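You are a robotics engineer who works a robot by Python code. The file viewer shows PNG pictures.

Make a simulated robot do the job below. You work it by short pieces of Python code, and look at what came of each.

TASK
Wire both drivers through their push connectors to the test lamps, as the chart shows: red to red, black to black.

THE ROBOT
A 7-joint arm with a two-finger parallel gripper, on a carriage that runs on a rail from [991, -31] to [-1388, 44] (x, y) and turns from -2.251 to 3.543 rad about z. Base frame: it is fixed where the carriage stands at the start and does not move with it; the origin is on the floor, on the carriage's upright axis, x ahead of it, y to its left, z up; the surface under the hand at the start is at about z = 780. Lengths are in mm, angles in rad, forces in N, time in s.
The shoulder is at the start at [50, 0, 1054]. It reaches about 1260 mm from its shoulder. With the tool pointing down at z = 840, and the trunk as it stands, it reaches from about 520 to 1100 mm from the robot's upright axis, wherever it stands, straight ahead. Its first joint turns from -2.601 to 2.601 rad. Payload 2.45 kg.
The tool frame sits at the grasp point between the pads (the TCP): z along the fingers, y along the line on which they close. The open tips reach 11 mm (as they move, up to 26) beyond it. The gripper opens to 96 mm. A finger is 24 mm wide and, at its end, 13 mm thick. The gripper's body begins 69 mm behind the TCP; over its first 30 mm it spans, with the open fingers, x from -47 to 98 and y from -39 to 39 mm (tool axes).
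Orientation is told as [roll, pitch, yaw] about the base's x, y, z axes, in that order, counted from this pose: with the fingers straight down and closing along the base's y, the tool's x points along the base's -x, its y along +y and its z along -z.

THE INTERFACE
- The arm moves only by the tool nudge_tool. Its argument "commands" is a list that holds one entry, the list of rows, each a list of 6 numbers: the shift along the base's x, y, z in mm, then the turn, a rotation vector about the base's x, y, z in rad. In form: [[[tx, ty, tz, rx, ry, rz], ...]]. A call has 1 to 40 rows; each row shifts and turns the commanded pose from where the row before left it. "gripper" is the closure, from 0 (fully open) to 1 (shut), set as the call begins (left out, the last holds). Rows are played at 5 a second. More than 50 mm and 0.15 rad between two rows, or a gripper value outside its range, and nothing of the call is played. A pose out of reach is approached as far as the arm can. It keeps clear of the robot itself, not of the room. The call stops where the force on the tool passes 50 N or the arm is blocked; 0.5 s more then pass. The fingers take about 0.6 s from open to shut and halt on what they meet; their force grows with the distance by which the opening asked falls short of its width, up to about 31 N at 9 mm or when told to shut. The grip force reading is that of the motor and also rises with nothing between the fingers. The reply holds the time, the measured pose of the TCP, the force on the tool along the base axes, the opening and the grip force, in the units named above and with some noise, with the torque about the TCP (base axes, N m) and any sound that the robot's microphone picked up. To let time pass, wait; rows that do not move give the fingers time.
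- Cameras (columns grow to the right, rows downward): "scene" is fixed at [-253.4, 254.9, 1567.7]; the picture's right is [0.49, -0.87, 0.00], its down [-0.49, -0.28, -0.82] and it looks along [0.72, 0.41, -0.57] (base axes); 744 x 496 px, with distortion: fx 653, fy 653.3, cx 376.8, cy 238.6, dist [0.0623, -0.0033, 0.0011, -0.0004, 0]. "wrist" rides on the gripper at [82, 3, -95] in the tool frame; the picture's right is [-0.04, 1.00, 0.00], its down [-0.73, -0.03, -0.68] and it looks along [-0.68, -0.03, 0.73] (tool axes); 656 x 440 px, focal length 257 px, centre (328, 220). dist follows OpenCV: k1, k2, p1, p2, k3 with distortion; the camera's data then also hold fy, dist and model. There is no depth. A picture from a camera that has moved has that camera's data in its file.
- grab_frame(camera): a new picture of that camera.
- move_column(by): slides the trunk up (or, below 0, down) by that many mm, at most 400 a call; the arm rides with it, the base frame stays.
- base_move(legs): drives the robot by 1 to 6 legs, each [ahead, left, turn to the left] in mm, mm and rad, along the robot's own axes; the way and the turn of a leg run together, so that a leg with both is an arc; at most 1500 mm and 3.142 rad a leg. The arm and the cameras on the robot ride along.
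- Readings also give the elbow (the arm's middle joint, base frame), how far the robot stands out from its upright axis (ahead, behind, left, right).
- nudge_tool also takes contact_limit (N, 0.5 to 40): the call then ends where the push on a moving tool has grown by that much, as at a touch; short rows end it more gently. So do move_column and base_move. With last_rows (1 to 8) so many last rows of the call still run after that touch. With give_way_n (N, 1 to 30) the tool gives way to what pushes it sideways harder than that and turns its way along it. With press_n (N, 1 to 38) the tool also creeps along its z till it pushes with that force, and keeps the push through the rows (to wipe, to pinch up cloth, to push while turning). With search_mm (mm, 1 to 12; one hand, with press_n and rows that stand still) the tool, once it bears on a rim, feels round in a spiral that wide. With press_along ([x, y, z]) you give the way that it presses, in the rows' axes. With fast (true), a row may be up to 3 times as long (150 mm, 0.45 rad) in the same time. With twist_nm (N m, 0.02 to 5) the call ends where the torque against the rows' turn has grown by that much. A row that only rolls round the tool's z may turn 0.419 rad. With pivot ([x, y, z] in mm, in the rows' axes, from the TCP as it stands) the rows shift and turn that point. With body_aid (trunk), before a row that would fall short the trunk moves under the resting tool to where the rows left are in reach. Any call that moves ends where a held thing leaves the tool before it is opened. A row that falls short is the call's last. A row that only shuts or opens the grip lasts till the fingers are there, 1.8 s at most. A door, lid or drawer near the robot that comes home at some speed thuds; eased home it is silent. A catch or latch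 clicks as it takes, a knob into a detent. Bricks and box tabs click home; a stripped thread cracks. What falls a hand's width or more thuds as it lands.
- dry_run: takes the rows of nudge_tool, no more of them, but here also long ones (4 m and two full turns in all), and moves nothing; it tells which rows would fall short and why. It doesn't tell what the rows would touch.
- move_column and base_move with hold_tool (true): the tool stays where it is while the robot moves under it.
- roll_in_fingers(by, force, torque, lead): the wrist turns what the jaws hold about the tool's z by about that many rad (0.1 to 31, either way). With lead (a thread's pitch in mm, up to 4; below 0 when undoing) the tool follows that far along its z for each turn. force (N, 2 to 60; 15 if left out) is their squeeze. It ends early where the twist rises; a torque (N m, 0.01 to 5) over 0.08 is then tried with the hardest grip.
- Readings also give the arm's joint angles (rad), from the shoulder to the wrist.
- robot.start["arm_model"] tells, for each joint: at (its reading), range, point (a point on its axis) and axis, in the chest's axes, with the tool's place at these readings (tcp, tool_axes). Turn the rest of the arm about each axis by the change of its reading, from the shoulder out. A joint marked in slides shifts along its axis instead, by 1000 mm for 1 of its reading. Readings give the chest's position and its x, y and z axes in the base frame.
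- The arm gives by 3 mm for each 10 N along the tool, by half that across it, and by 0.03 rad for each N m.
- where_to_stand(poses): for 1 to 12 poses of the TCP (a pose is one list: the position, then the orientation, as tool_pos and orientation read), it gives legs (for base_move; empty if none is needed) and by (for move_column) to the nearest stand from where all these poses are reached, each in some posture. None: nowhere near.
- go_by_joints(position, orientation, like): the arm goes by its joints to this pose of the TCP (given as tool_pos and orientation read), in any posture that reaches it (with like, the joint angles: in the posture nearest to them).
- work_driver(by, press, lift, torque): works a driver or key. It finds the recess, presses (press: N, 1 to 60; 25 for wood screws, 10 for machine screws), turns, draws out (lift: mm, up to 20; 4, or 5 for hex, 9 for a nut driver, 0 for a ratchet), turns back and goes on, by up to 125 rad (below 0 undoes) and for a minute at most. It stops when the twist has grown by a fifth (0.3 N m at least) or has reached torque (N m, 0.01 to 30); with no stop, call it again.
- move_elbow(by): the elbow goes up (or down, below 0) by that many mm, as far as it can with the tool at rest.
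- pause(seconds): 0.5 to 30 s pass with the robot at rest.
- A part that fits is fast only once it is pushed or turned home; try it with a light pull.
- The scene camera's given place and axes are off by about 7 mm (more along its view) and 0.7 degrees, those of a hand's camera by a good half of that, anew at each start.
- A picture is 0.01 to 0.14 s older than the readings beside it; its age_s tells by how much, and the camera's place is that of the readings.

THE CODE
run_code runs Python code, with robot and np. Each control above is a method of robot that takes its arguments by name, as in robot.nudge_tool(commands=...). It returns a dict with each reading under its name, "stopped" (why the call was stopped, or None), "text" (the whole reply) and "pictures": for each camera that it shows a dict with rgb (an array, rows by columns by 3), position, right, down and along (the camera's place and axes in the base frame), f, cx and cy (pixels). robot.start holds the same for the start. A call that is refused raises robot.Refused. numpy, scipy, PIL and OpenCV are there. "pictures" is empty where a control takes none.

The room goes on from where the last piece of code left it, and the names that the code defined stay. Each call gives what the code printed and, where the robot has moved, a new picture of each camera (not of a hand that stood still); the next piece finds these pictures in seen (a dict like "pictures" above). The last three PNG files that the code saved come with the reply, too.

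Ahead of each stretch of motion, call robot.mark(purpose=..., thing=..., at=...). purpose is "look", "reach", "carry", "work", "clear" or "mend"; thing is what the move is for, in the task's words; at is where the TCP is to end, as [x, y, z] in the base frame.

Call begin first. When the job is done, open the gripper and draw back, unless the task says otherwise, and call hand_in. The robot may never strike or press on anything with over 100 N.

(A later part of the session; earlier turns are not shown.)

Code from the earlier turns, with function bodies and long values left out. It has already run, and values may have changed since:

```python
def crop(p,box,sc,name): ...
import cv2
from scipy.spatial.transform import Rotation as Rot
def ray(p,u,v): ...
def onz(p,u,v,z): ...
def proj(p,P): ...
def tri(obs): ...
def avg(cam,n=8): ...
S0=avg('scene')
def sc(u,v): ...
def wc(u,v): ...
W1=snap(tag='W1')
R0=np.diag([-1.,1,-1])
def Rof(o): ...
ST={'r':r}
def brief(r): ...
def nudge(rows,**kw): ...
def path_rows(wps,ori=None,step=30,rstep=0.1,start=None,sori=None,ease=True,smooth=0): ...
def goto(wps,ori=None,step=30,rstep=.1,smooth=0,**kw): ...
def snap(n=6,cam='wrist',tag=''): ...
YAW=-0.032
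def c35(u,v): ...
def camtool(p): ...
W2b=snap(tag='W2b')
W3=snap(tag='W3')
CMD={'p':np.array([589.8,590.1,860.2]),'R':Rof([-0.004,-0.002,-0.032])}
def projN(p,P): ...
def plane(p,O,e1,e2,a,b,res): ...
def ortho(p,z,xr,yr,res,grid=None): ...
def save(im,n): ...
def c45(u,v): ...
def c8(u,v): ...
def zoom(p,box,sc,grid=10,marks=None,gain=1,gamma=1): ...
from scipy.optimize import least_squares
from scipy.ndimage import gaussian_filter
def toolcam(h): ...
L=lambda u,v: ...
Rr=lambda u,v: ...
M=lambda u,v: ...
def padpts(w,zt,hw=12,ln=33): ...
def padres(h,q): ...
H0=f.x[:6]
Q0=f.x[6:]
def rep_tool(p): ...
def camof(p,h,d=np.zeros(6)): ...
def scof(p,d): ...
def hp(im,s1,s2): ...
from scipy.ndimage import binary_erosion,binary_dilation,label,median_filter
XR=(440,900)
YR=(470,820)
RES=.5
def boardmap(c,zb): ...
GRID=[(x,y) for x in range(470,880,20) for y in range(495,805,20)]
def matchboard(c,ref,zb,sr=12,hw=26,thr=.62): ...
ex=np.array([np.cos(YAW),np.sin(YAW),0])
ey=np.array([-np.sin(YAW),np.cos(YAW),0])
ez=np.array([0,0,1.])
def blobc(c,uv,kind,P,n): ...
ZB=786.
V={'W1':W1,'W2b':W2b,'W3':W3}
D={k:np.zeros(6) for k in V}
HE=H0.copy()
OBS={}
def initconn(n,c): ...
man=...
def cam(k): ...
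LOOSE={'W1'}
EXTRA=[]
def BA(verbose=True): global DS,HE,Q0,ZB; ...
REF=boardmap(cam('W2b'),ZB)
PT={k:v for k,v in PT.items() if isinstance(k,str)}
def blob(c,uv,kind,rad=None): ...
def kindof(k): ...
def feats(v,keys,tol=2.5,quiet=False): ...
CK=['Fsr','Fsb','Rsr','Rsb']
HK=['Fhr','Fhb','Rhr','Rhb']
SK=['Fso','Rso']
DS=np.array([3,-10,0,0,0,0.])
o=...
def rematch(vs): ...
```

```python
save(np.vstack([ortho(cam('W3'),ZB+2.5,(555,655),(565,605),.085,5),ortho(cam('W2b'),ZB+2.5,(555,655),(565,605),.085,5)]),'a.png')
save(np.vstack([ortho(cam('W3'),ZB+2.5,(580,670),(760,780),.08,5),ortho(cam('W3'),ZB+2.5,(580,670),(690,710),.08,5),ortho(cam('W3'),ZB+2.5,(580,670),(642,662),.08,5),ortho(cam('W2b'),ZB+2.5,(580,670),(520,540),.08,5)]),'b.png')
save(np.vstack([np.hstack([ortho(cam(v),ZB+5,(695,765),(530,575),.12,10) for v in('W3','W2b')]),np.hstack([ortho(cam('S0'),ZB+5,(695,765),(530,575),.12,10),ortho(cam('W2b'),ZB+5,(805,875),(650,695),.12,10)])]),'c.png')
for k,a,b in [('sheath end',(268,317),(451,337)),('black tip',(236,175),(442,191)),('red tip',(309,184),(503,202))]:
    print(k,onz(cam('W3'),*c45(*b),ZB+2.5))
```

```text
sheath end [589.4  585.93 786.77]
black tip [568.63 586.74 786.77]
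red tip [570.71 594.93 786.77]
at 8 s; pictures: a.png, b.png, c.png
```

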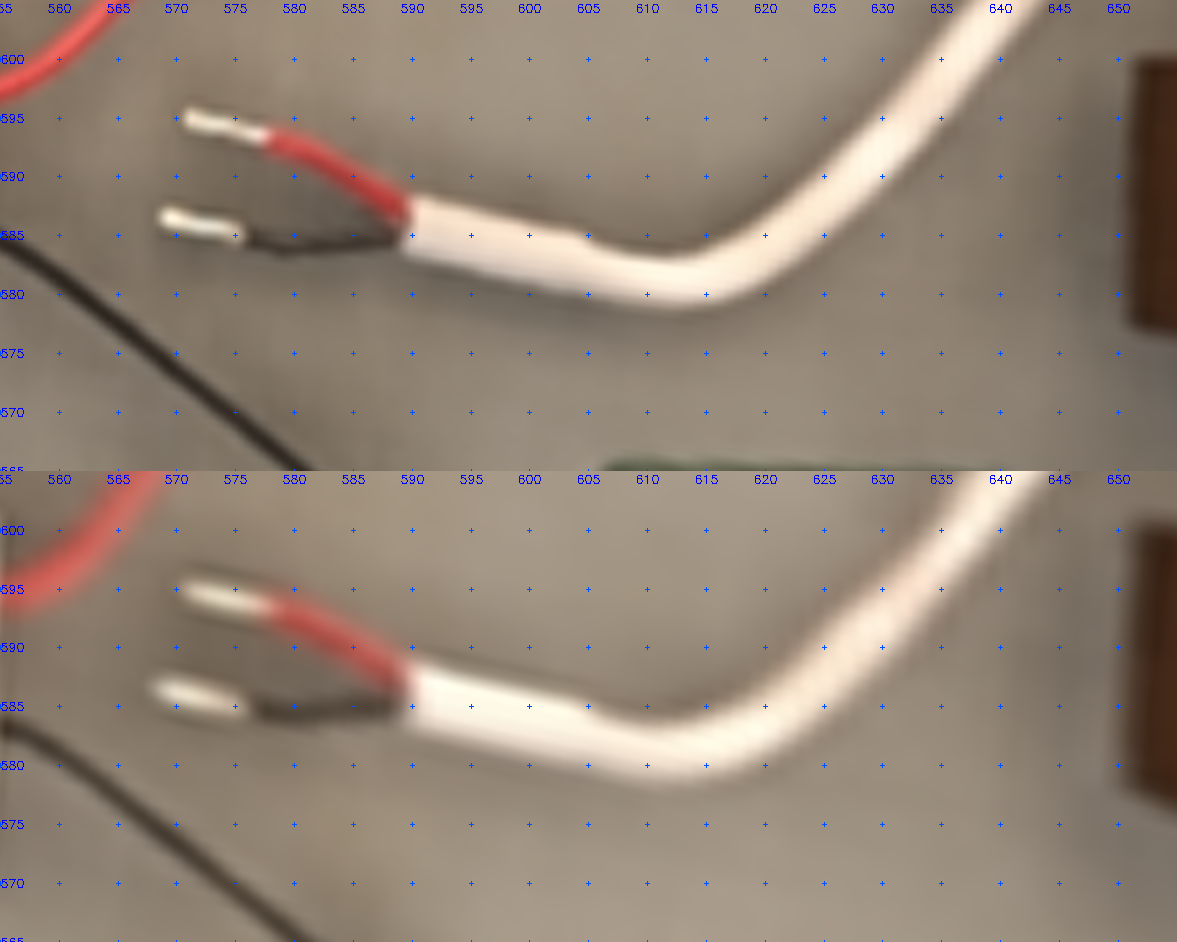

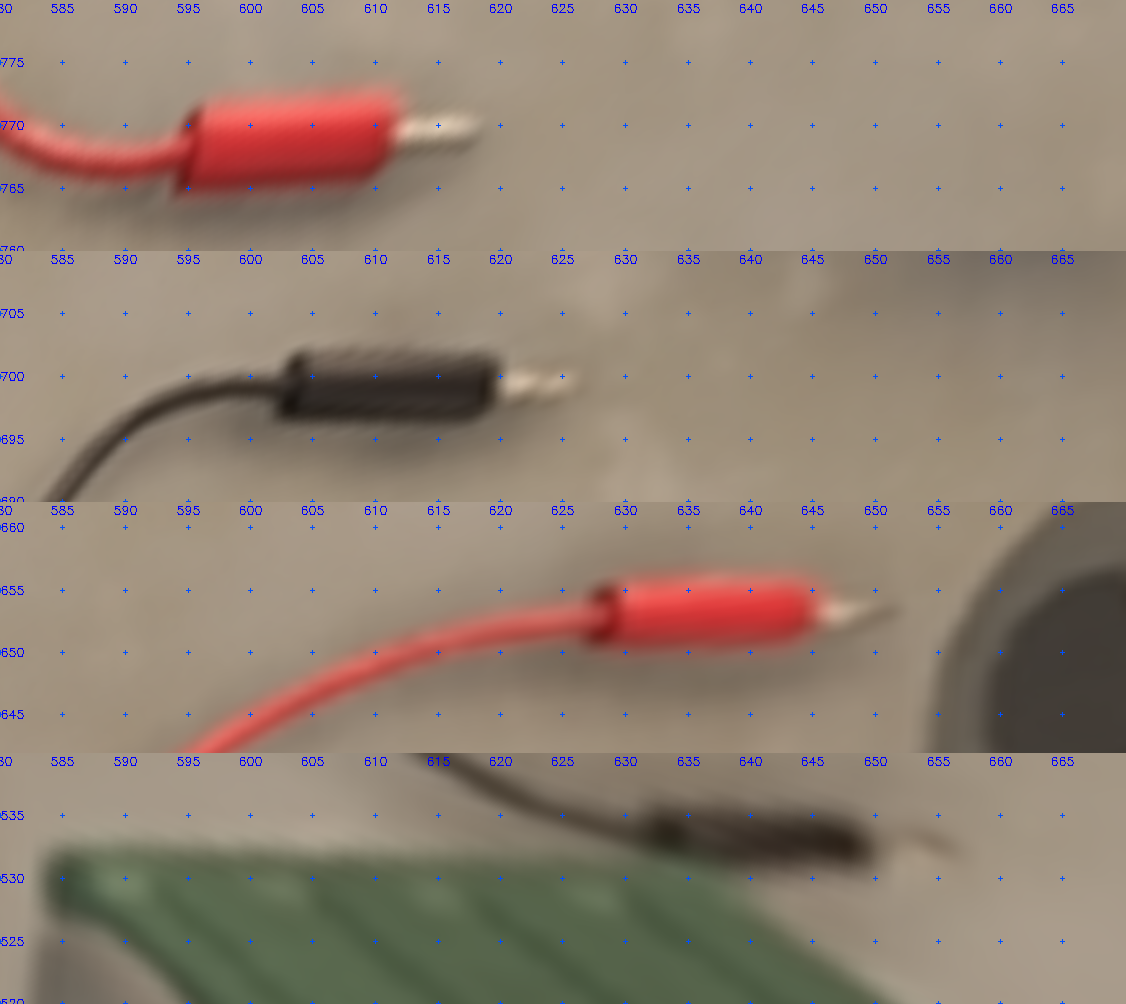

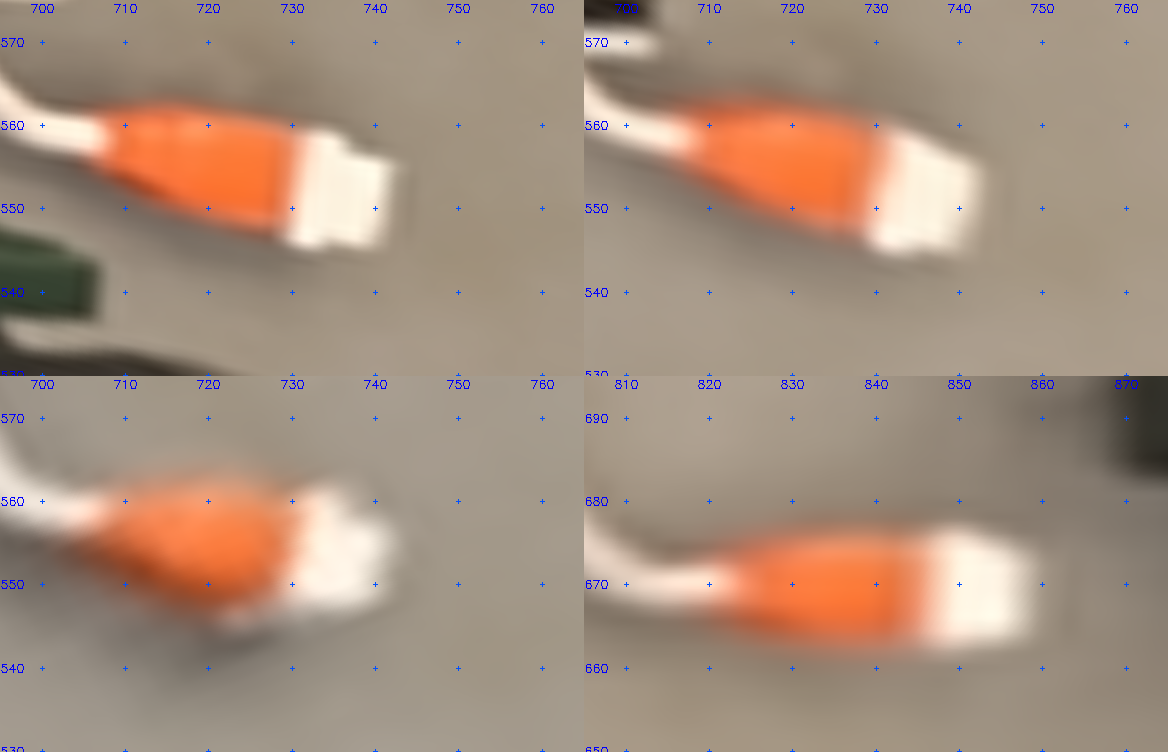

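```python
def nudge(rows,**kw):
    r=robot.nudge_tool(commands=[[list(map(float,x)) for x in rows]],**kw);ST['r']=r;brief(r)
    if r['stopped'] or 'press_n' in kw or 'give_way_n' in kw or 'pivot' in kw:
        CMD['p']=np.array(r['tool_pos'],float);CMD['R']=Rof(r['orientation'])
    else:
        for x in rows: CMD['p']=CMD['p']+np.array(x[:3]);CMD['R']=Rot.from_rotvec(x[3:])*CMD['R']
    print('   cmd',CMD['p'],np.round(CMD['R'].as_euler('xyz')*1e3))
    return r
def goto(wps,ori=None,step=30,rstep=.1,smooth=0,rest=1,**kw):
    if np.ndim(wps)==1:wps=[wps]
    return nudge(path_rows(wps,ori,step,rstep,start=CMD['p'],sori=CMD['R'].as_euler('xyz'),smooth=smooth)+[[0]*6]*rest,**kw)
def oriof(c): return Rot.from_matrix(c['R']@R0).as_euler('xyz')
def localize(v,keys=(),quiet=False):
    for it in range(2):
        rematch([v]);feats(v,keys,tol=4 if it==0 else 2,quiet=(it==0 or quiet))
        ks=[k for k in OBS[v] if k in PT]
        if not ks: break
        P=np.array([PT[k] for k in ks]);UV=np.array([OBS[v][k] for k in ks]);sg=np.array([.25 if isinstance(k,str) else .3 for k in ks])[:,None]
        def res(d):
            e=(projN(camof(V[v],HE,d),P)-UV)/sg
            return np.r_[(e/(1+(e*e).sum(1,keepdims=True)/4)**.25).ravel(),d/np.array([.6,.6,.6,.0012,.0012,.0012])]
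        f=least_squares(res,D[v]);D[v]=f.x
    c=cam(v);print(v,'n',len(ks),'rms',round(f.fun.std(),2) if ks else None,'d',D[v]*[1,1,1,1e3,1e3,1e3],'TCP',c['t'],'ori',np.round(oriof(c)*1e3,1),'-read',c['t']-V[v]['tool_pos'])
    return c
def look(v,keys=(),n=6):
    V[v]=snap(n,tag=v);D[v]=np.zeros(6);OBS[v]={}
    return localize(v,keys)
robot.mark(purpose='reach',thing='front plug lead, forked end',at=[599.6,583.4,811])
r=goto([599.6,583.4,820],[0,0,-0.243],step=15,rstep=.07,gripper=0.855)
c=look('W4',['Rsr','Rhr','Rhb'])
save(zoom(c,(260,90,400,250),6),'a.png')
```

```text
pos [601.0, 583.8, 819.8] ori [-0.007, 0.001, -0.243] F [0.2, 0.3, 0.3] T [-0.03, -0.01, 0.03] w 14.4 g 0.1 stop None t 9.4
   > joints allow a turn about the tool's z of: [1.396, -4.363]
   cmd [599.6 583.4 820. ] [   0.    0. -243.]
W4 Rhb [0.19 0.03] 5.0 True | 
W4 n 69 rms 0.8 d [-0.77 -0.18  0.06 -1.07 -0.91  3.49] TCP [599.86 582.76 819.25] ori [  -5.2   -0.9 -239.5] -read [-1.14 -1.04 -0.55]
at 9 s; pictures: scene, wrist, a.png
```

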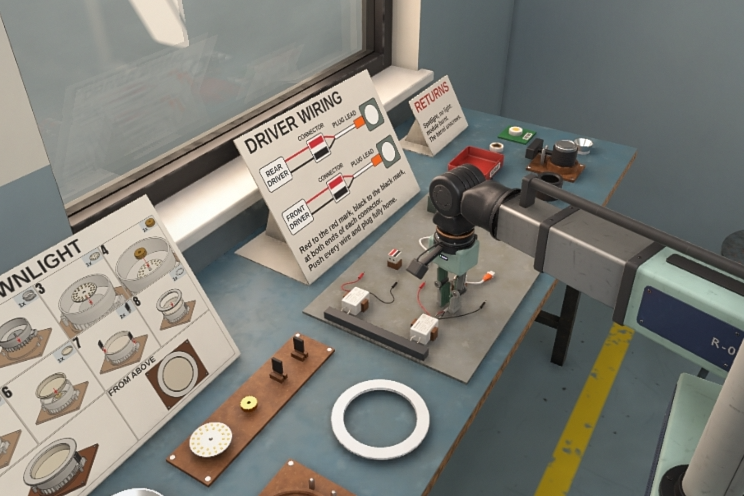

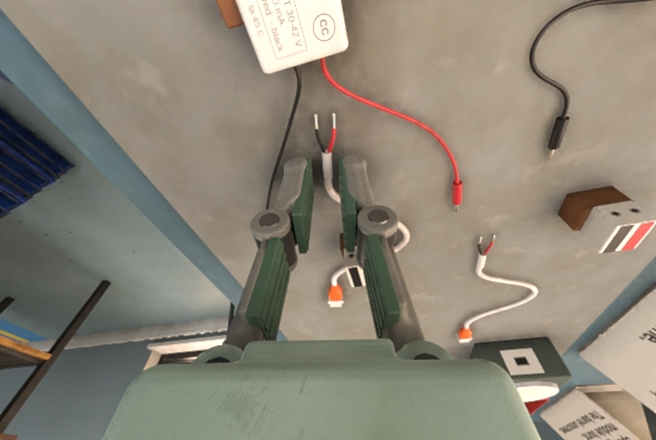

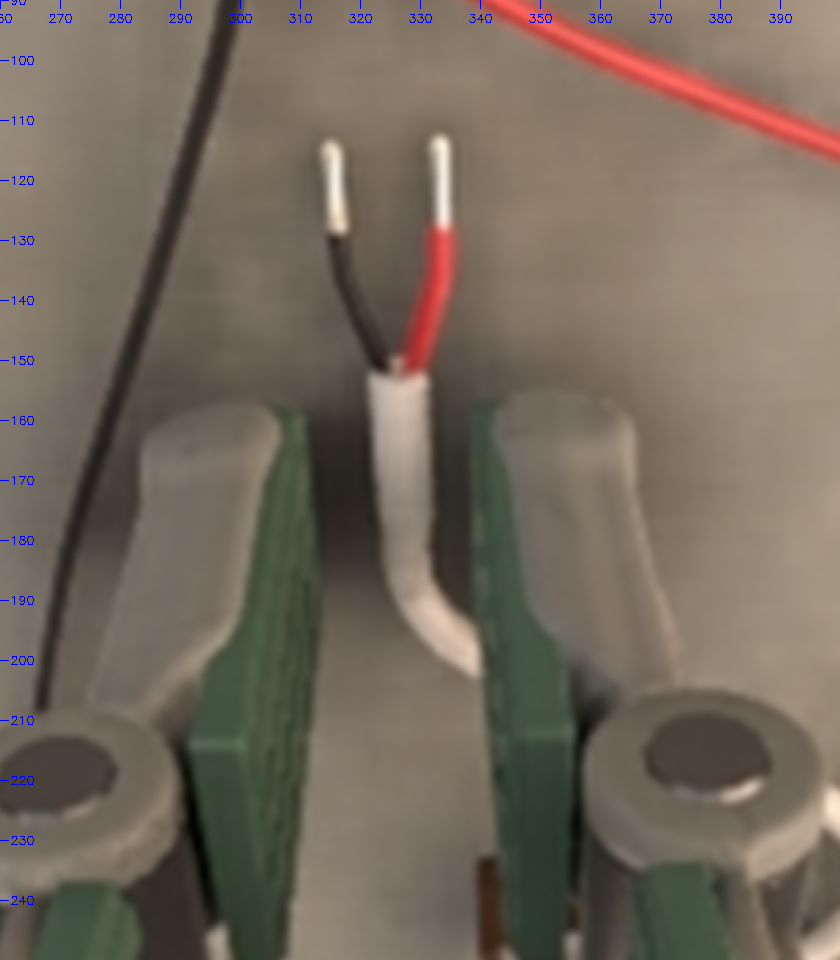

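```python
BA(False);rematch(['W4']);BA()
def intool(c,P): return c['R'].T@(np.array(P)-c['t'])
c=cam('W4');z6=lambda u,v:(260+u/6,90+v/6)
for k,b,a in [('sheath end',(451,337),(398,374)),('black tip',(442,191),(331,141)),('red tip',(503,202),(440,136)),('black ins',(436,246),(339,235)),('red ins',(498,254),(443,228))]:
    P,e=tri([(cam('W3'),*c45(*b)),(c,*z6(*a))]);Q=onz(c,*z6(*a),ZB+2.4);print(k,P,e,Q,intool(c,Q))
tcam=toolcam(HE)
def ony(cm,uv,y):
    o,d=ray(cm,*uv);return o+d*(y-o[1])/d[1]
print([ony(tcam,z6(*uv),y) for uv,y in [((303,407),-8),((474,401),8),((246,743),-8),((512,734),8),((323,620),-8)]])
```

```text
HE [-5.66  1.33  3.96 -0.6  -0.8   4.04] sd [0.61 0.31 1.23 1.06 1.22 3.02] 
DS [ 5.82 -1.84 -0.26 -8.58  4.19  1.46] ZB 783.91 1.55 Q [10.76 26.13 11.91 42.92  1.93]
W1 89 rms 0.42 [-0.06 -1.56  1.46  0.68 -0.19 -1.64] t-toolpos [-1.58 -0.41  1.54]
W2b 149 rms 0.35 [ 0.03  0.45  0.05  1.2   0.94 -1.15] t-toolpos [ 0.87 -1.3   0.94]
W3 88 rms 0.46 [ 0.38 -0.33 -0.03 -0.49 -0.68 -0.94] t-toolpos [-0.12 -0.37 -0.46]
S0 84 rms 0.37
W4 74 rms 0.36 [-0.44 -0.1  -0.03 -0.87 -0.43  2.24] t-toolpos [-0.81 -0.96 -0.64]
Fsr [661.82 592.73 816.38]; Rso [877.5  722.71 807.7 ]; Rsr [666.04 733.08 816.58]; Fsb [661.93 583.95 816.25]; Fhr [650.73 592.93 807.66]; Fhb [650.25 584.34 807.95]; Rsb [666.47 724.77 815.83]; Rhr [654.76 733.62 808.02]; Rhb [654.26 724.79 808.25]; Fso [872.47 581.85 808.03]; 
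sheath end [590.65 585.83 784.69] [array([0., 0.]), array([-0., -0.])] [589.84 586.1  786.31] [10.84  0.87 32.84]
black tip [569.07 586.75 786.23] [array([-0. , -0.1]), array([0. , 0.1])] [568.99 586.76 786.31] [31.25 -3.47 32.86]
red tip [572.   594.92 783.74] [array([-0. , -0.1]), array([0.1, 0.1])] [571.02 595.13 786.31] [31.27  5.15 32.81]
black ins [575.86 585.25 787.78] [array([-0., -0.]), array([0., 0.])] [576.44 585.   786.31] [23.6  -3.39 32.86]
red ins [576.44 593.86 790.8 ] [array([-0. , -0.1]), array([0.1, 0.1])] [578.26 593.39 786.31] [23.83  5.18 32.81]
[array([ 6.62, -8.  , 35.28]), array([-2.68,  8.  , 51.82]), array([ 15.29,  -8.  , -20.67]), array([ 17.28,   8.  , -22.92]), array([-16.7 ,  -8.  ,  34.12])]
at 9 s; pictures: none, as the robot has not moved
```

```python
rows=[[.1,.4,-2.5,0,0,0]]*2+[[0,0,-1.5,0,0,0]]+[[0,0,-.7,0,0,0]]*10
r=nudge(rows,contact_limit=3)
c=look('W5',['Rhr','Rhb'])
save(zoom(c,(260,90,400,250),6),'a.png')
```

```text
pos [600.3, 583.8, 812.2] ori [-0.007, 0.001, -0.241] F [0.6, -0.1, 0.6] T [0.04, -0.02, 0.0] w 14.4 g 0.1 stop stopped in row 9: the force on the tool changed by as much as was asked; the commanded pose now lies on the row's line, as far along as the tool got t 11.7
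   > joints allow a turn about the tool's z of: [1.396, -4.363]
   > stopped in row 9: the force on the tool changed by as much as was asked; the commanded pose now lies on the row's line, as far along as the tool got
   cmd [600.3 583.8 812.2] [  -7.    1. -241.]
W5 Rhb [-0.03 -0.07] 5.0 True | 
W5 n 66 rms 0.72 d [ 0.76 -1.36  0.14  1.2   1.58 -0.62] TCP [599.96 583.75 812.07] ori [  -4.5   -0.7 -242.1] -read [-0.34 -0.05 -0.13]
at 12 s; pictures: scene, wrist, a.png
```

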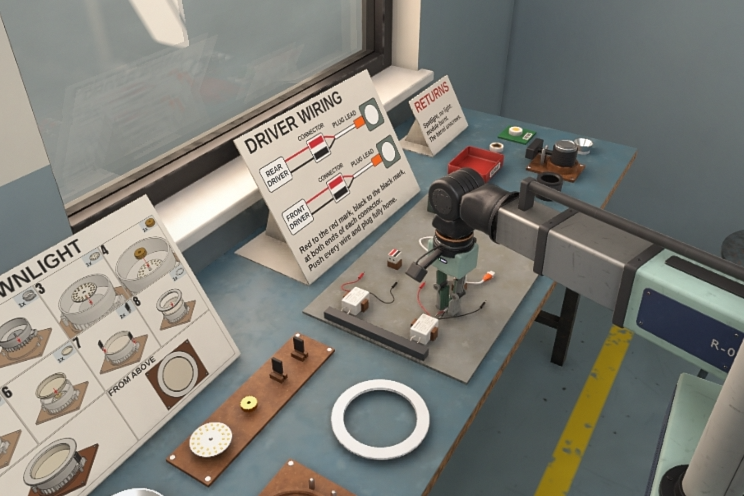

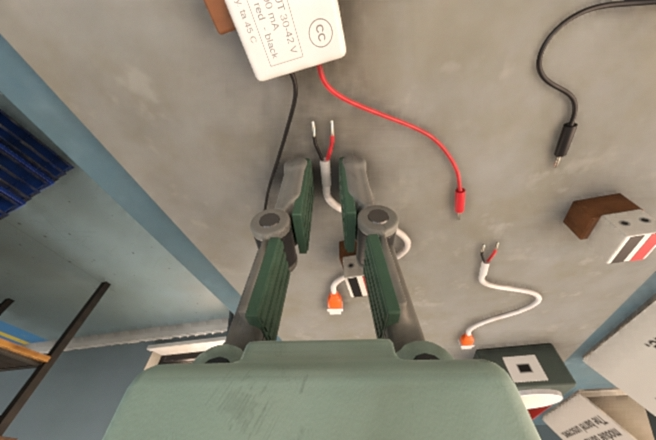

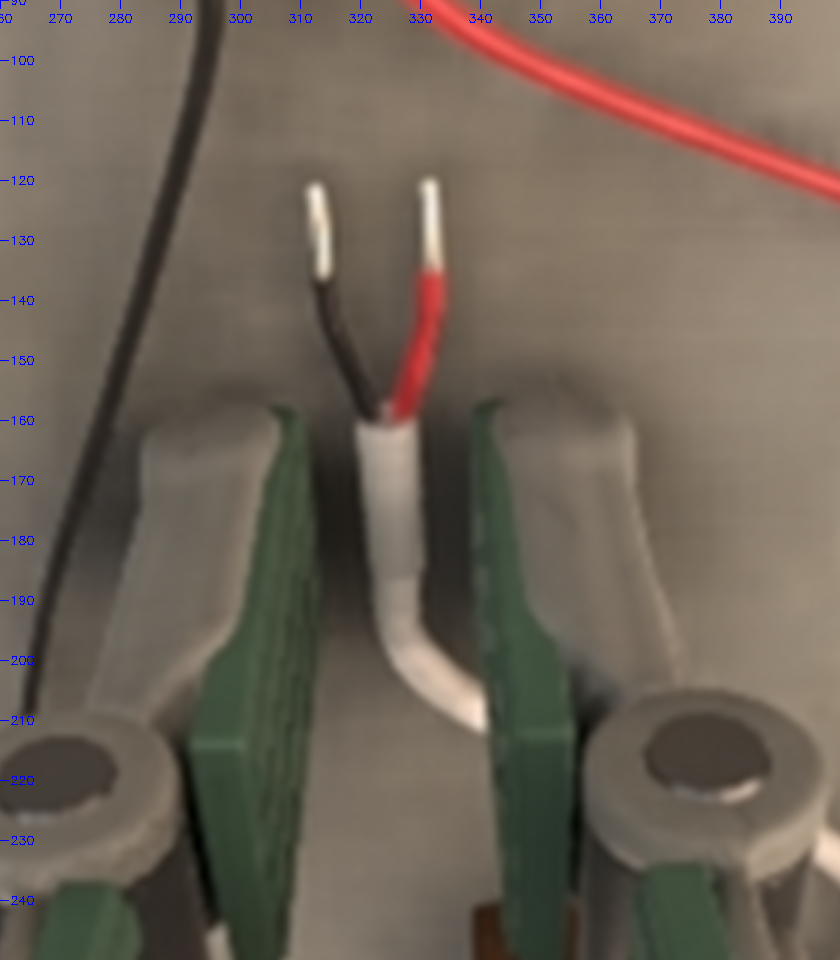

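```python
Z=[0]*6
r=nudge([[0,0,-1.0,0,0,0]]+[Z]*3)
c=look('W6',['Rhr','Rhb'])
```

```text
pos [600.3, 583.7, 812.1] ori [-0.002, -0.001, -0.24] F [0.1, 0.7, 5.3] T [0.04, 0.01, -0.01] w 14.1 g 0.1 stop None t 12.7
   > mean force: [0.37, -0.12, 4.72]
   > joints allow a turn about the tool's z of: [1.396, -4.363]
   cmd [600.3 583.8 811.2] [  -7.    1. -241.]
W6 Rhb [ 0.02 -0.03] 5.0 True | 
W6 n 68 rms 0.69 d [ 0.34  0.17 -0.98 -1.23  1.14  0.1 ] TCP [599.95 583.7  811.96] ori [  -1.7   -0.8 -242.1] -read [-0.35  0.   -0.14]
at 13 s; pictures: scene, wrist
```

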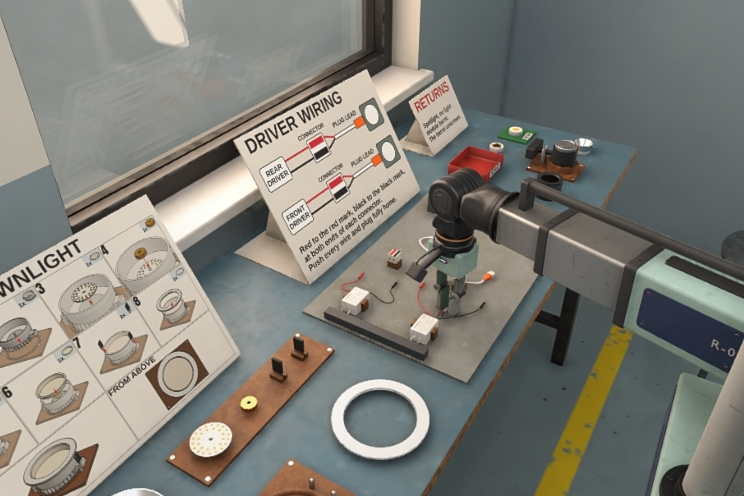

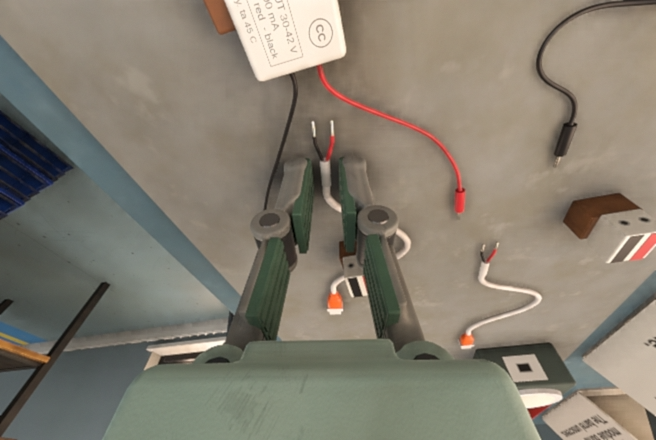

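```python
r=nudge([[0,0,.8,0,0,0]]+[Z]*5,gripper=1)
EXTRA.append(lambda x,vs:(camof(V['W6'],x[:6],x[18+6*vs.index('W6'):24+6*vs.index('W6')])['t'][2]-26.3-x[12])/.3)
BA()
c=look('W7',['Rhr','Rhb'])
save(zoom(c,(260,90,400,250),6),'a.png')
```

```text
pos [600.2, 583.6, 811.8] ori [-0.001, 0.001, -0.242] F [-0.5, 0.0, 1.4] T [-0.04, 0.03, 0.01] w 7.8 g 8.5 stop None t 18.8
   > mean force: [-0.16, 0.03, 1.94]
   > joints allow a turn about the tool's z of: [1.396, -4.363]
   cmd [600.3 583.8 812. ] [  -7.    1. -241.]
HE [-5.47  1.37  2.74 -0.52  0.15  4.16] sd [0.53 0.3  0.51 0.91 1.07 2.95] 
DS [ 8.96 -0.35 -1.51 -8.23  4.58  1.62] ZB 785.88 0.43 Q [10.05 25.5  11.94 43.19  2.16]
W1 89 rms 0.43 [ 0.84 -1.82  0.9   0.82 -0.49 -1.7 ] t-toolpos [-0.68 -0.67  0.98]
W2b 149 rms 0.37 [ 0.12  0.56 -0.04  1.34  0.57 -1.1 ] t-toolpos [ 0.96 -1.2   0.85]
W3 88 rms 0.55 [ 0.15  0.01  0.06 -0.29 -1.12 -0.82] t-toolpos [-0.35 -0.03 -0.37]
S0 84 rms 0.36
W4 74 rms 0.47 [-0.77  0.14  0.23 -0.85 -1.04  2.4 ] t-toolpos [-1.13 -0.72 -0.38]
W5 66 rms 0.39 [ 0.43 -1.11  0.44  1.09  0.91 -0.46] t-toolpos [-0.67  0.2   0.17]
W6 68 rms 0.37 [ 0.01  0.42 -0.68 -1.24  0.52  0.23] t-toolpos [-0.68  0.26  0.15]
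Fsr [660.64 593.12 818.19]; Rso [875.27 722.51 809.51]; Rsr [664.88 732.87 818.38]; Fsb [660.75 584.38 818.06]; Fhr [649.58 593.32 809.52]; Fhb [649.1  584.78 809.82]; Rsb [665.23 724.57 817.69]; Rhr [653.64 733.41 809.86]; Rhb [653.18 724.65 810.05]; Fso [870.28 582.29 809.82]; 
W7 Rhb [-0.03  0.02] 5.1 True | 
W7 n 66 rms 0.47 d [ 0.01  0.42 -0.65 -0.33  0.37  0.27] TCP [599.58 583.85 811.93] ori [   0.2   -0.7 -242. ] -read [-0.62  0.25  0.13]
at 19 s; pictures: scene, wrist, a.png
```

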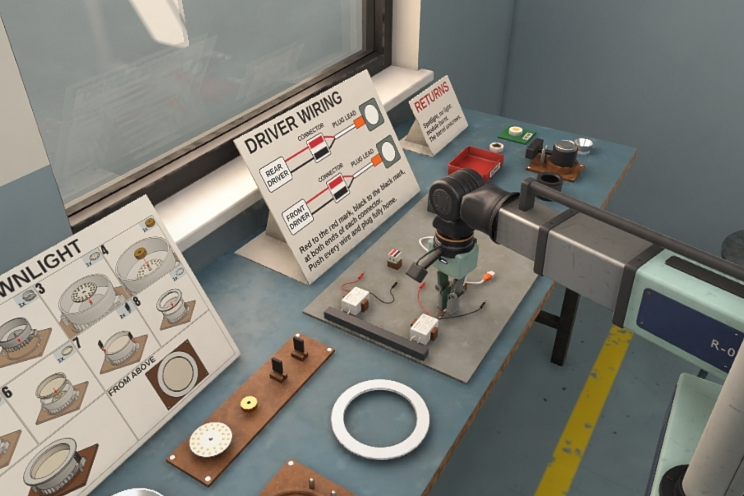

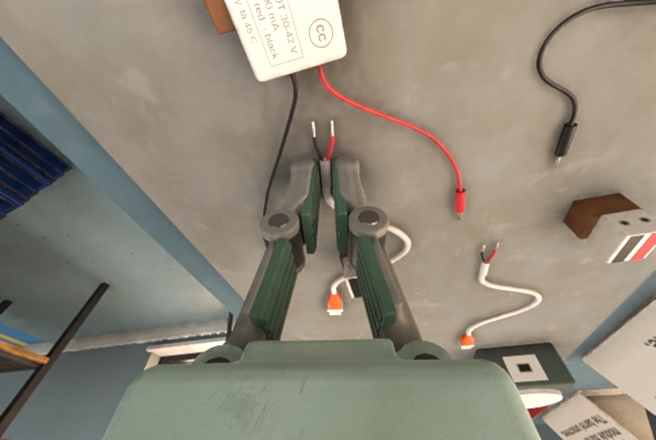

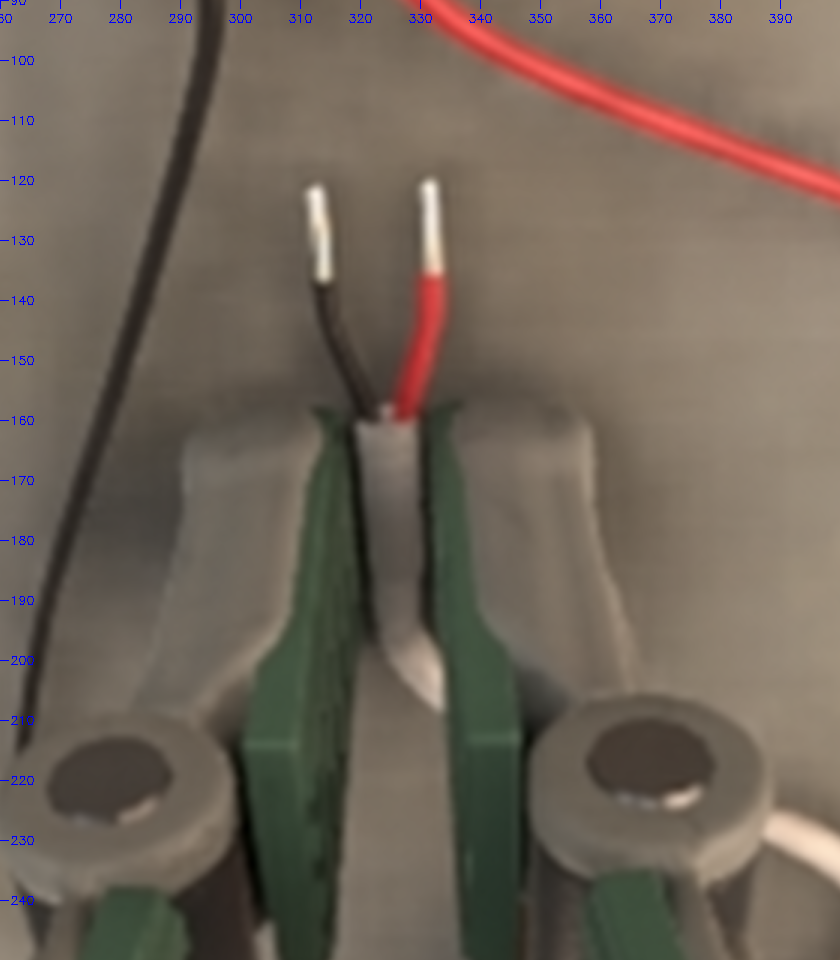

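```python
r=nudge([[0,0,.3,0,0,0]]+[Z]*4,gripper=1)
c=look('W8',['Rhr','Rhb'])
save(zoom(c,(260,90,400,250),6),'a.png')
```

```text
pos [600.2, 583.6, 811.8] ori [-0.001, 0.001, -0.242] F [-0.5, -0.5, 1.4] T [-0.03, 0.03, -0.02] w 7.8 g 8.8 stop None t 19.9
   > mean force: [0.07, -0.02, 2.42]
   > joints allow a turn about the tool's z of: [1.396, -4.363]
   cmd [600.3 583.8 812.3] [  -7.    1. -241.]
W8 Rhb [-0.01  0.01] 5.0 True | 
W8 n 66 rms 0.48 d [ 0.01  0.42 -0.66 -0.27  0.34  0.32] TCP [599.59 583.85 811.91] ori [   0.3   -0.7 -241.9] -read [-0.61  0.25  0.11]
at 20 s; pictures: scene, wrist, a.png
```

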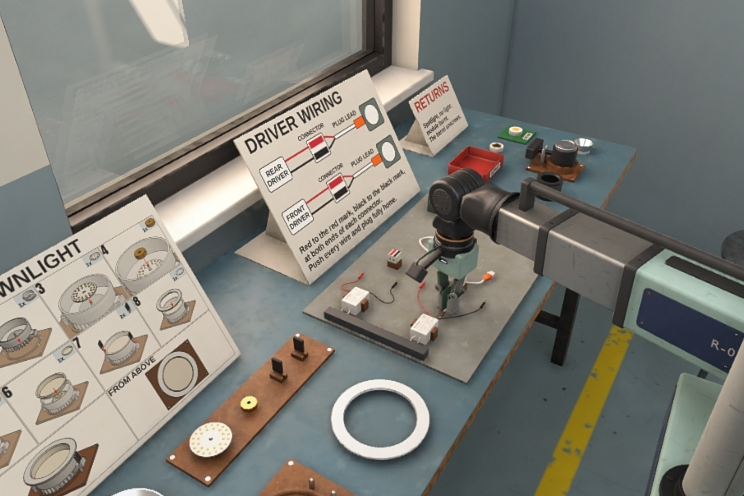

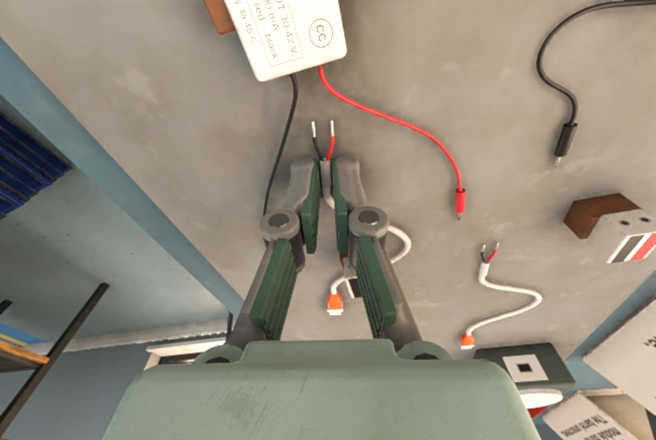

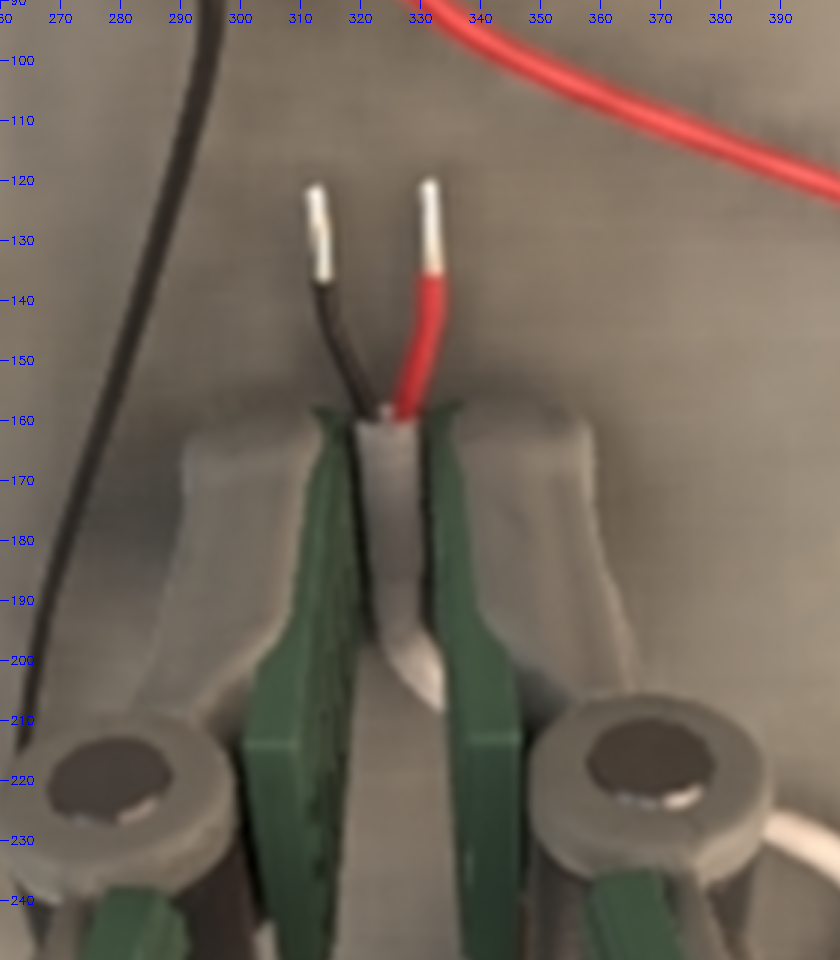

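```python
r=nudge([[0,0,.8,0,0,0]]+[Z]*4,gripper=1)
c=look('W9',['Rhr','Rhb'])
save(zoom(c,(260,90,400,250),6),'a.png')
```

```text
pos [600.2, 583.6, 811.8] ori [-0.001, 0.001, -0.242] F [-0.2, 1.2, 0.5] T [0.03, 0.01, 0.02] w 7.8 g 8.5 stop None t 21.0
   > mean force: [0.11, 0.04, 0.5]
   > joints allow a turn about the tool's z of: [1.396, -4.363]
   cmd [600.3 583.8 813.1] [  -7.    1. -241.]
W9 Rhb [-0.02  0.04] 5.1 True | 
W9 n 66 rms 0.55 d [ 0.06  0.33 -0.66 -0.28  0.5   0.28] TCP [599.58 583.84 811.96] ori [   0.    -1.1 -241.9] -read [-0.62  0.24  0.16]
at 21 s; pictures: scene, wrist, a.png
```

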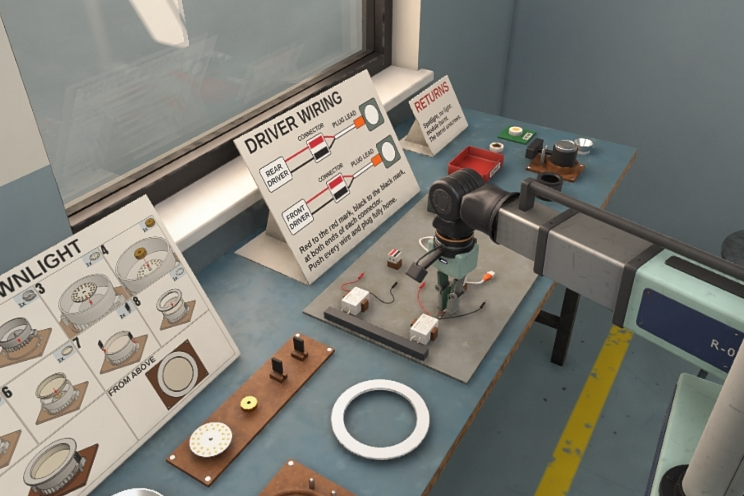

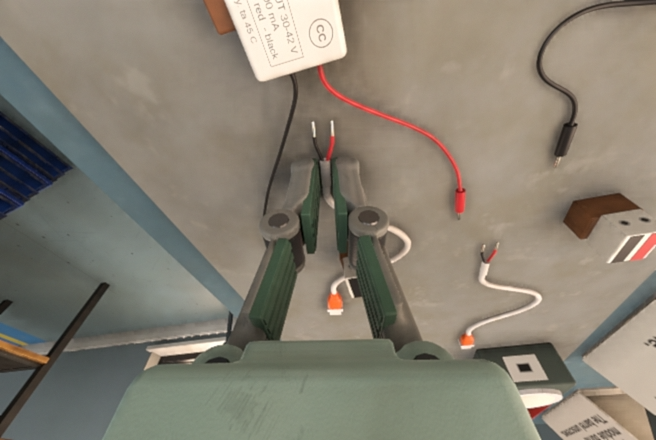

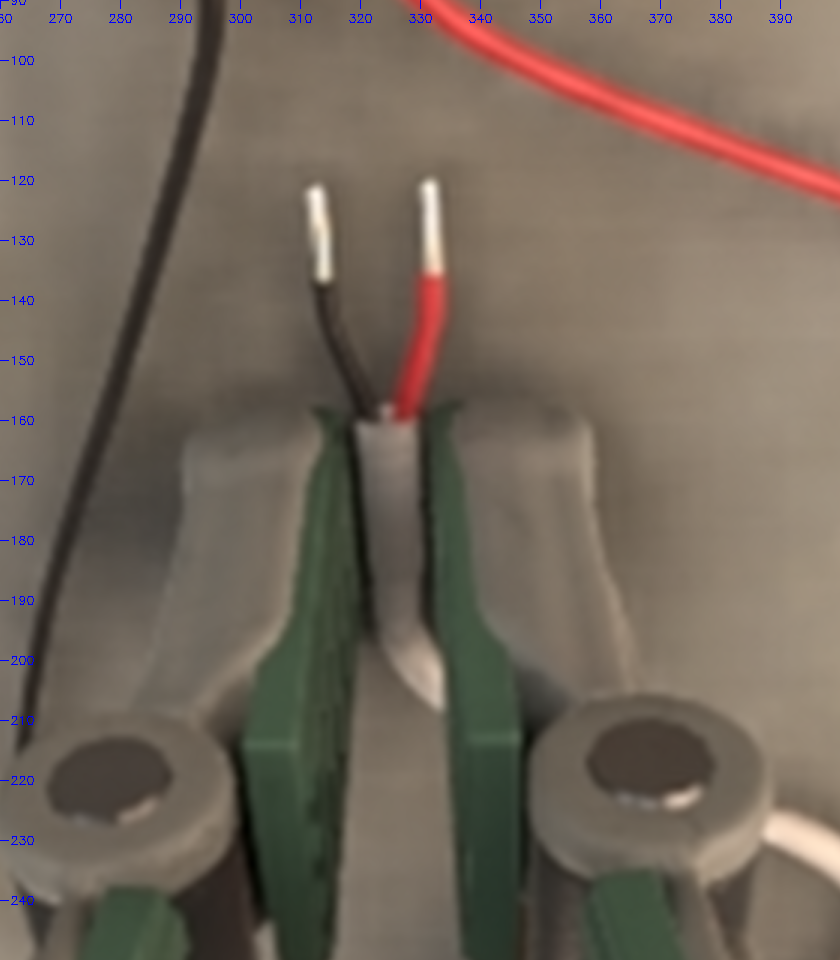

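```python
robot.mark(purpose='mend',thing='front plug lead, forked end',at=[600,583.7,812])
r=nudge([[0,0,.4,0,0,0]]+[Z]*1,gripper=.87)
r=nudge([Z]*4,gripper=1)
c=look('W10',['Rhr','Rhb'])
save(zoom(c,(260,90,400,250),6),'a.png')
```

```text
pos [598.8, 585.0, 812.4] ori [-0.001, 0.001, -0.24] F [-1.3, -0.7, 0.0] T [0.0, -0.03, 0.02] w 12.3 g 0.1 stop None t 21.8
   > joints allow a turn about the tool's z of: [1.396, -4.363]
   cmd [600.3 583.8 813.5] [  -7.    1. -241.]
pos [598.8, 585.0, 812.4] ori [-0.001, 0.001, -0.242] F [0.2, -0.4, -0.1] T [0.01, 0.03, -0.03] w 7.7 g 30.9 stop None t 23.2
   > mean force: [0.0, 0.06, -0.1]
   > joints allow a turn about the tool's z of: [1.396, -4.363]
   cmd [600.3 583.8 813.5] [  -7.    1. -241.]
W10 Rhb [ 0.06 -0.07] 4.9 True | 
W10 n 71 rms 0.68 d [ 1.1  -0.46  1.33  0.59 -3.03  1.27] TCP [599.54 583.86 812.98] ori [  -0.1   -0.9 -242. ] -read [ 0.74 -1.14  0.58]
at 23 s; pictures: scene, wrist, a.png
```

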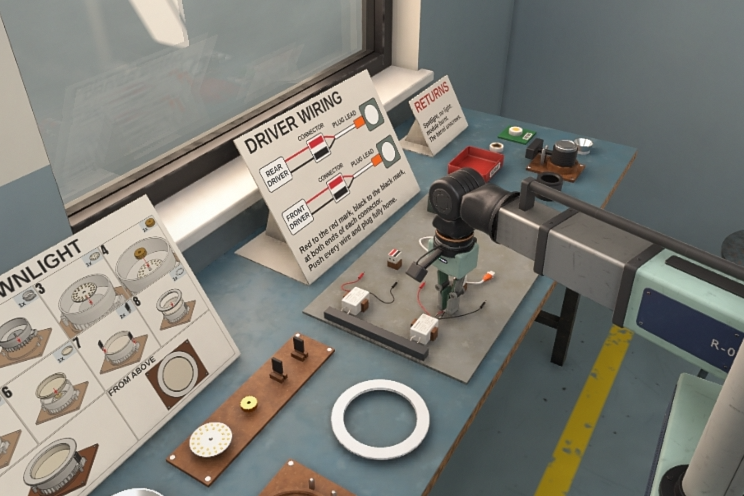

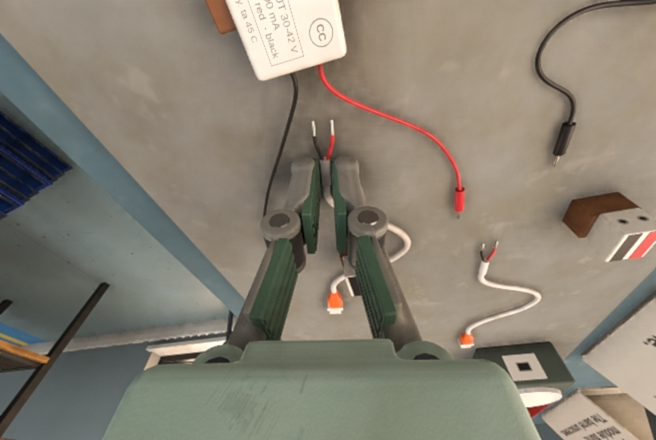

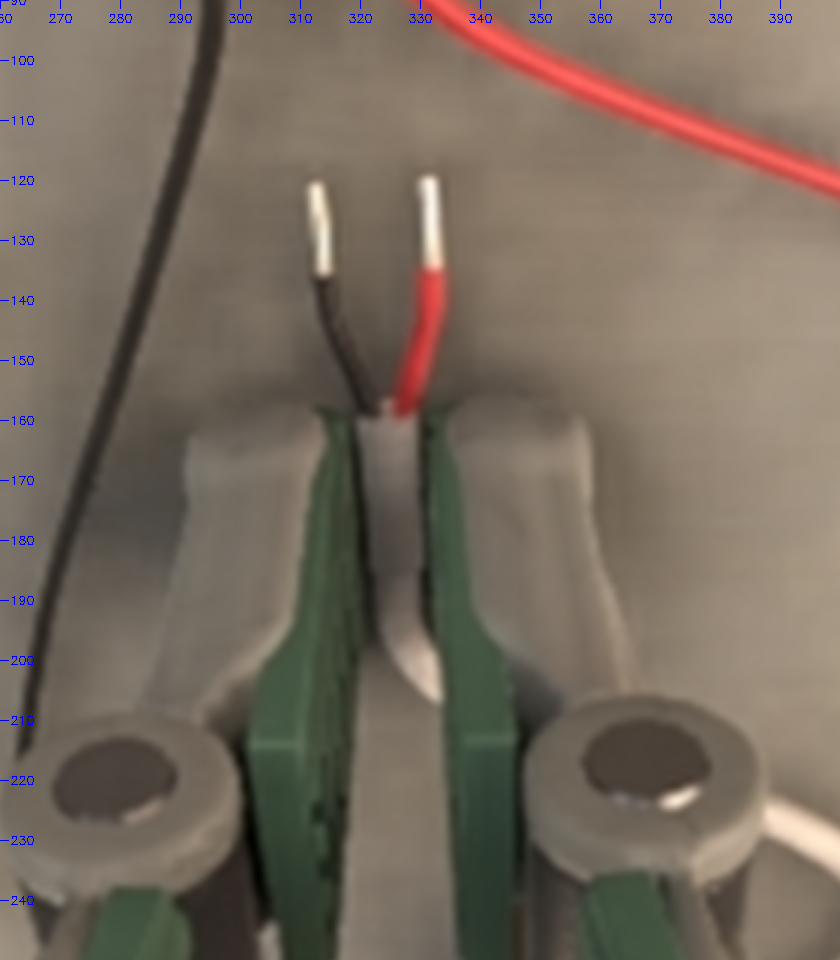

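```python
def zscan(va,vb,cen,yaw,a,b,zs,chan=lambda im:im.mean(-1),blur=2):
    e1=np.array([np.cos(yaw),np.sin(yaw),0]);e2=np.array([-e1[1],e1[0],0]);ca,cb=cam(va),cam(vb);out=[]
    for z in zs:
        O=onz(ca,*projN(ca,cen),z)
        A,B=[gaussian_filter(chan(plane(c,O,e1,e2,a,b,.2)),blur) for c in(ca,cb)]
        out.append(np.corrcoef(A.ravel(),B.ravel())[0,1])
    i=int(np.argmax(out));return round(zs[i]-ZB,2),round(out[i],3)
zs=ZB+np.arange(-3,10,.1);red=lambda im:im[...,0]-im[...,1]
for va in('W3','W4','W5'):
    print(va,'forkF',zscan(va,'W2b',[578,588.8,ZB+2.5],-.243,(-12,7),(-8,8),zs),zscan(va,'W2b',[578,588.8,ZB+2.5],-.243,(-12,7),(-8,8),zs,red),
      'forkR',zscan(va,'W2b',[698,674,ZB+2.5],0,(-16,20),(-8,8),zs),zscan(va,'W2b',[698,674,ZB+2.5],0,(-16,20),(-8,8),zs,red),
      'bR',zscan(va,'W2b',[610,699,ZB+2.5],0,(-12,10),(-6,6),zs),'rF',zscan(va,'W2b',[636,653,ZB+2.5],0,(-12,12),(-6,6),zs,red))
print(zscan('W5','W3',[578,588.8,ZB+2.5],-.243,(-12,7),(-8,8),zs))
def forkpts(c,zt=None):
    # bare tips: centroid lines and ends, in pixels
    im=c['rgb'];out=[]
    s=cv2.resize(im[100:160,295:350].astype(np.float32),None,fx=8,fy=8,interpolation=cv2.INTER_CUBIC)
    g=s[...,1];m=g>(np.median(g)+g.max())/2-10;lab,n=label(m)
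    idx=np.argsort([-(lab==i+1).sum() for i in range(n)])[:2]
    for i in idx:
        J,I=np.nonzero(lab==i+1);U=(I+.5)/8-.5+295;Vv=(J+.5)/8-.5+100;k=np.polyfit(Vv,U,1)
        out.append([[np.polyval(k,Vv.min()),Vv.min()],[np.polyval(k,Vv.max()),Vv.max()]])
    return np.array(sorted(out,key=lambda o:o[0][0]))
for v in('W4','W5','W9','W10'):
    c=cam(v);fp=forkpts(c);print(v,fp.reshape(-1,2).round(2).tolist(),[intool(c,onz(c,*uv,ZB+2.5)) for uv in fp.reshape(-1,2)])
```

```text
W3 forkF (np.float64(2.9), np.float64(0.899)) (np.float64(2.3), np.float64(0.969)) forkR (np.float64(3.2), np.float64(0.939)) (np.float64(2.3), np.float64(0.975)) bR (np.float64(1.5), np.float64(0.962)) rF (np.float64(3.0), np.float64(0.988))
W4 forkF (np.float64(2.5), np.float64(0.855)) (np.float64(2.0), np.float64(0.949)) forkR (np.float64(3.5), np.float64(0.925)) (np.float64(2.6), np.float64(0.946)) bR (np.float64(1.6), np.float64(0.93)) rF (np.float64(3.2), np.float64(0.979))
W5 forkF (np.float64(2.3), np.float64(0.83)) (np.float64(2.0), np.float64(0.938)) forkR (np.float64(3.5), np.float64(0.913)) (np.float64(2.6), np.float64(0.944)) bR (np.float64(1.5), np.float64(0.921)) rF (np.float64(2.9), np.float64(0.98))
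(np.float64(2.8), np.float64(0.935))
W4 [[315.27, 113.69], [316.41, 128.44], [326.86, 152.94], [326.34, 159.44]] [array([31.7 , -3.37, 31.03]), array([24.55, -3.35, 31.03]), array([11.13,  1.16, 31.03]), array([ 7.32,  0.71, 31.03])]
W5 [[312.53, 120.81], [314.29, 135.69], [331.53, 119.94], [332.37, 134.44]] [array([31.18, -4.41, 23.96]), array([24.11, -4.17, 23.97]), array([31.21,  4.21, 23.92]), array([24.36,  4.37, 23.93])]
W9 [[312.49, 121.06], [314.29, 136.44], [331.52, 120.06], [332.39, 135.44]] [array([31.23, -4.41, 23.55]), array([23.93, -4.16, 23.55]), array([31.31,  4.2 , 23.55]), array([24.04,  4.37, 23.55])]
W10 [[312.64, 120.56], [314.27, 135.31], [331.44, 119.44], [332.37, 134.44]] [array([31.05, -4.39, 24.57]), array([24.02, -4.21, 24.57]), array([31.19,  4.18, 24.57]), array([24.07,  4.38, 24.57])]
at 23 s; pictures: none, as the robot has not moved
```

```python
FP0=forkpts(cam('W10'))
robot.mark(purpose='carry',thing='front plug lead, forked end',at=[672,608,856])
r=goto([[602,585,838],[630,602,856],[672,608,856]],[0,0,-.1],step=14,smooth=2)
c=look('W11',['Rhr','Rhb','Rsr','Rsb','Rso'])
print(forkpts(c)-FP0)
save(zoom(c,(220,60,440,330),4),'a.png')
```

```text
pos [671.5, 607.5, 855.0] ori [0.005, -0.001, -0.107] F [0.4, -0.1, -0.2] T [0.03, -0.01, 0.0] w 7.7 g 31.3 stop None t 25.5
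   > joints allow a turn about the tool's z of: [1.745, -4.189]
   cmd [672. 608. 856.] [  -0.   -0. -100.]
W11 Rhr [0.06 0.09] 8.3 True | W11 Rhb [-0.1  0.2] 8.1 True | W11 Rsr [-0.15  0.32] 111.0 True | W11 Rsb [-5.44  7.5 ] 626.5 False | W11 Rso [ 0.04 -0.08] 67.4 True | 
W11 n 47 rms 0.72 d [ 0.23 -0.46  0.71 -0.05  0.53 -0.08] TCP [671.84 606.53 855.92] ori [   4.6   -3.3 -107.3] -read [ 0.34 -0.97  0.92]
[[[-12.98   4.62]
  [ -9.58   9.62]]

 [[  0.19  -0.12]
  [  0.1    0.12]]]
at 27 s; pictures: scene, wrist, a.png
```

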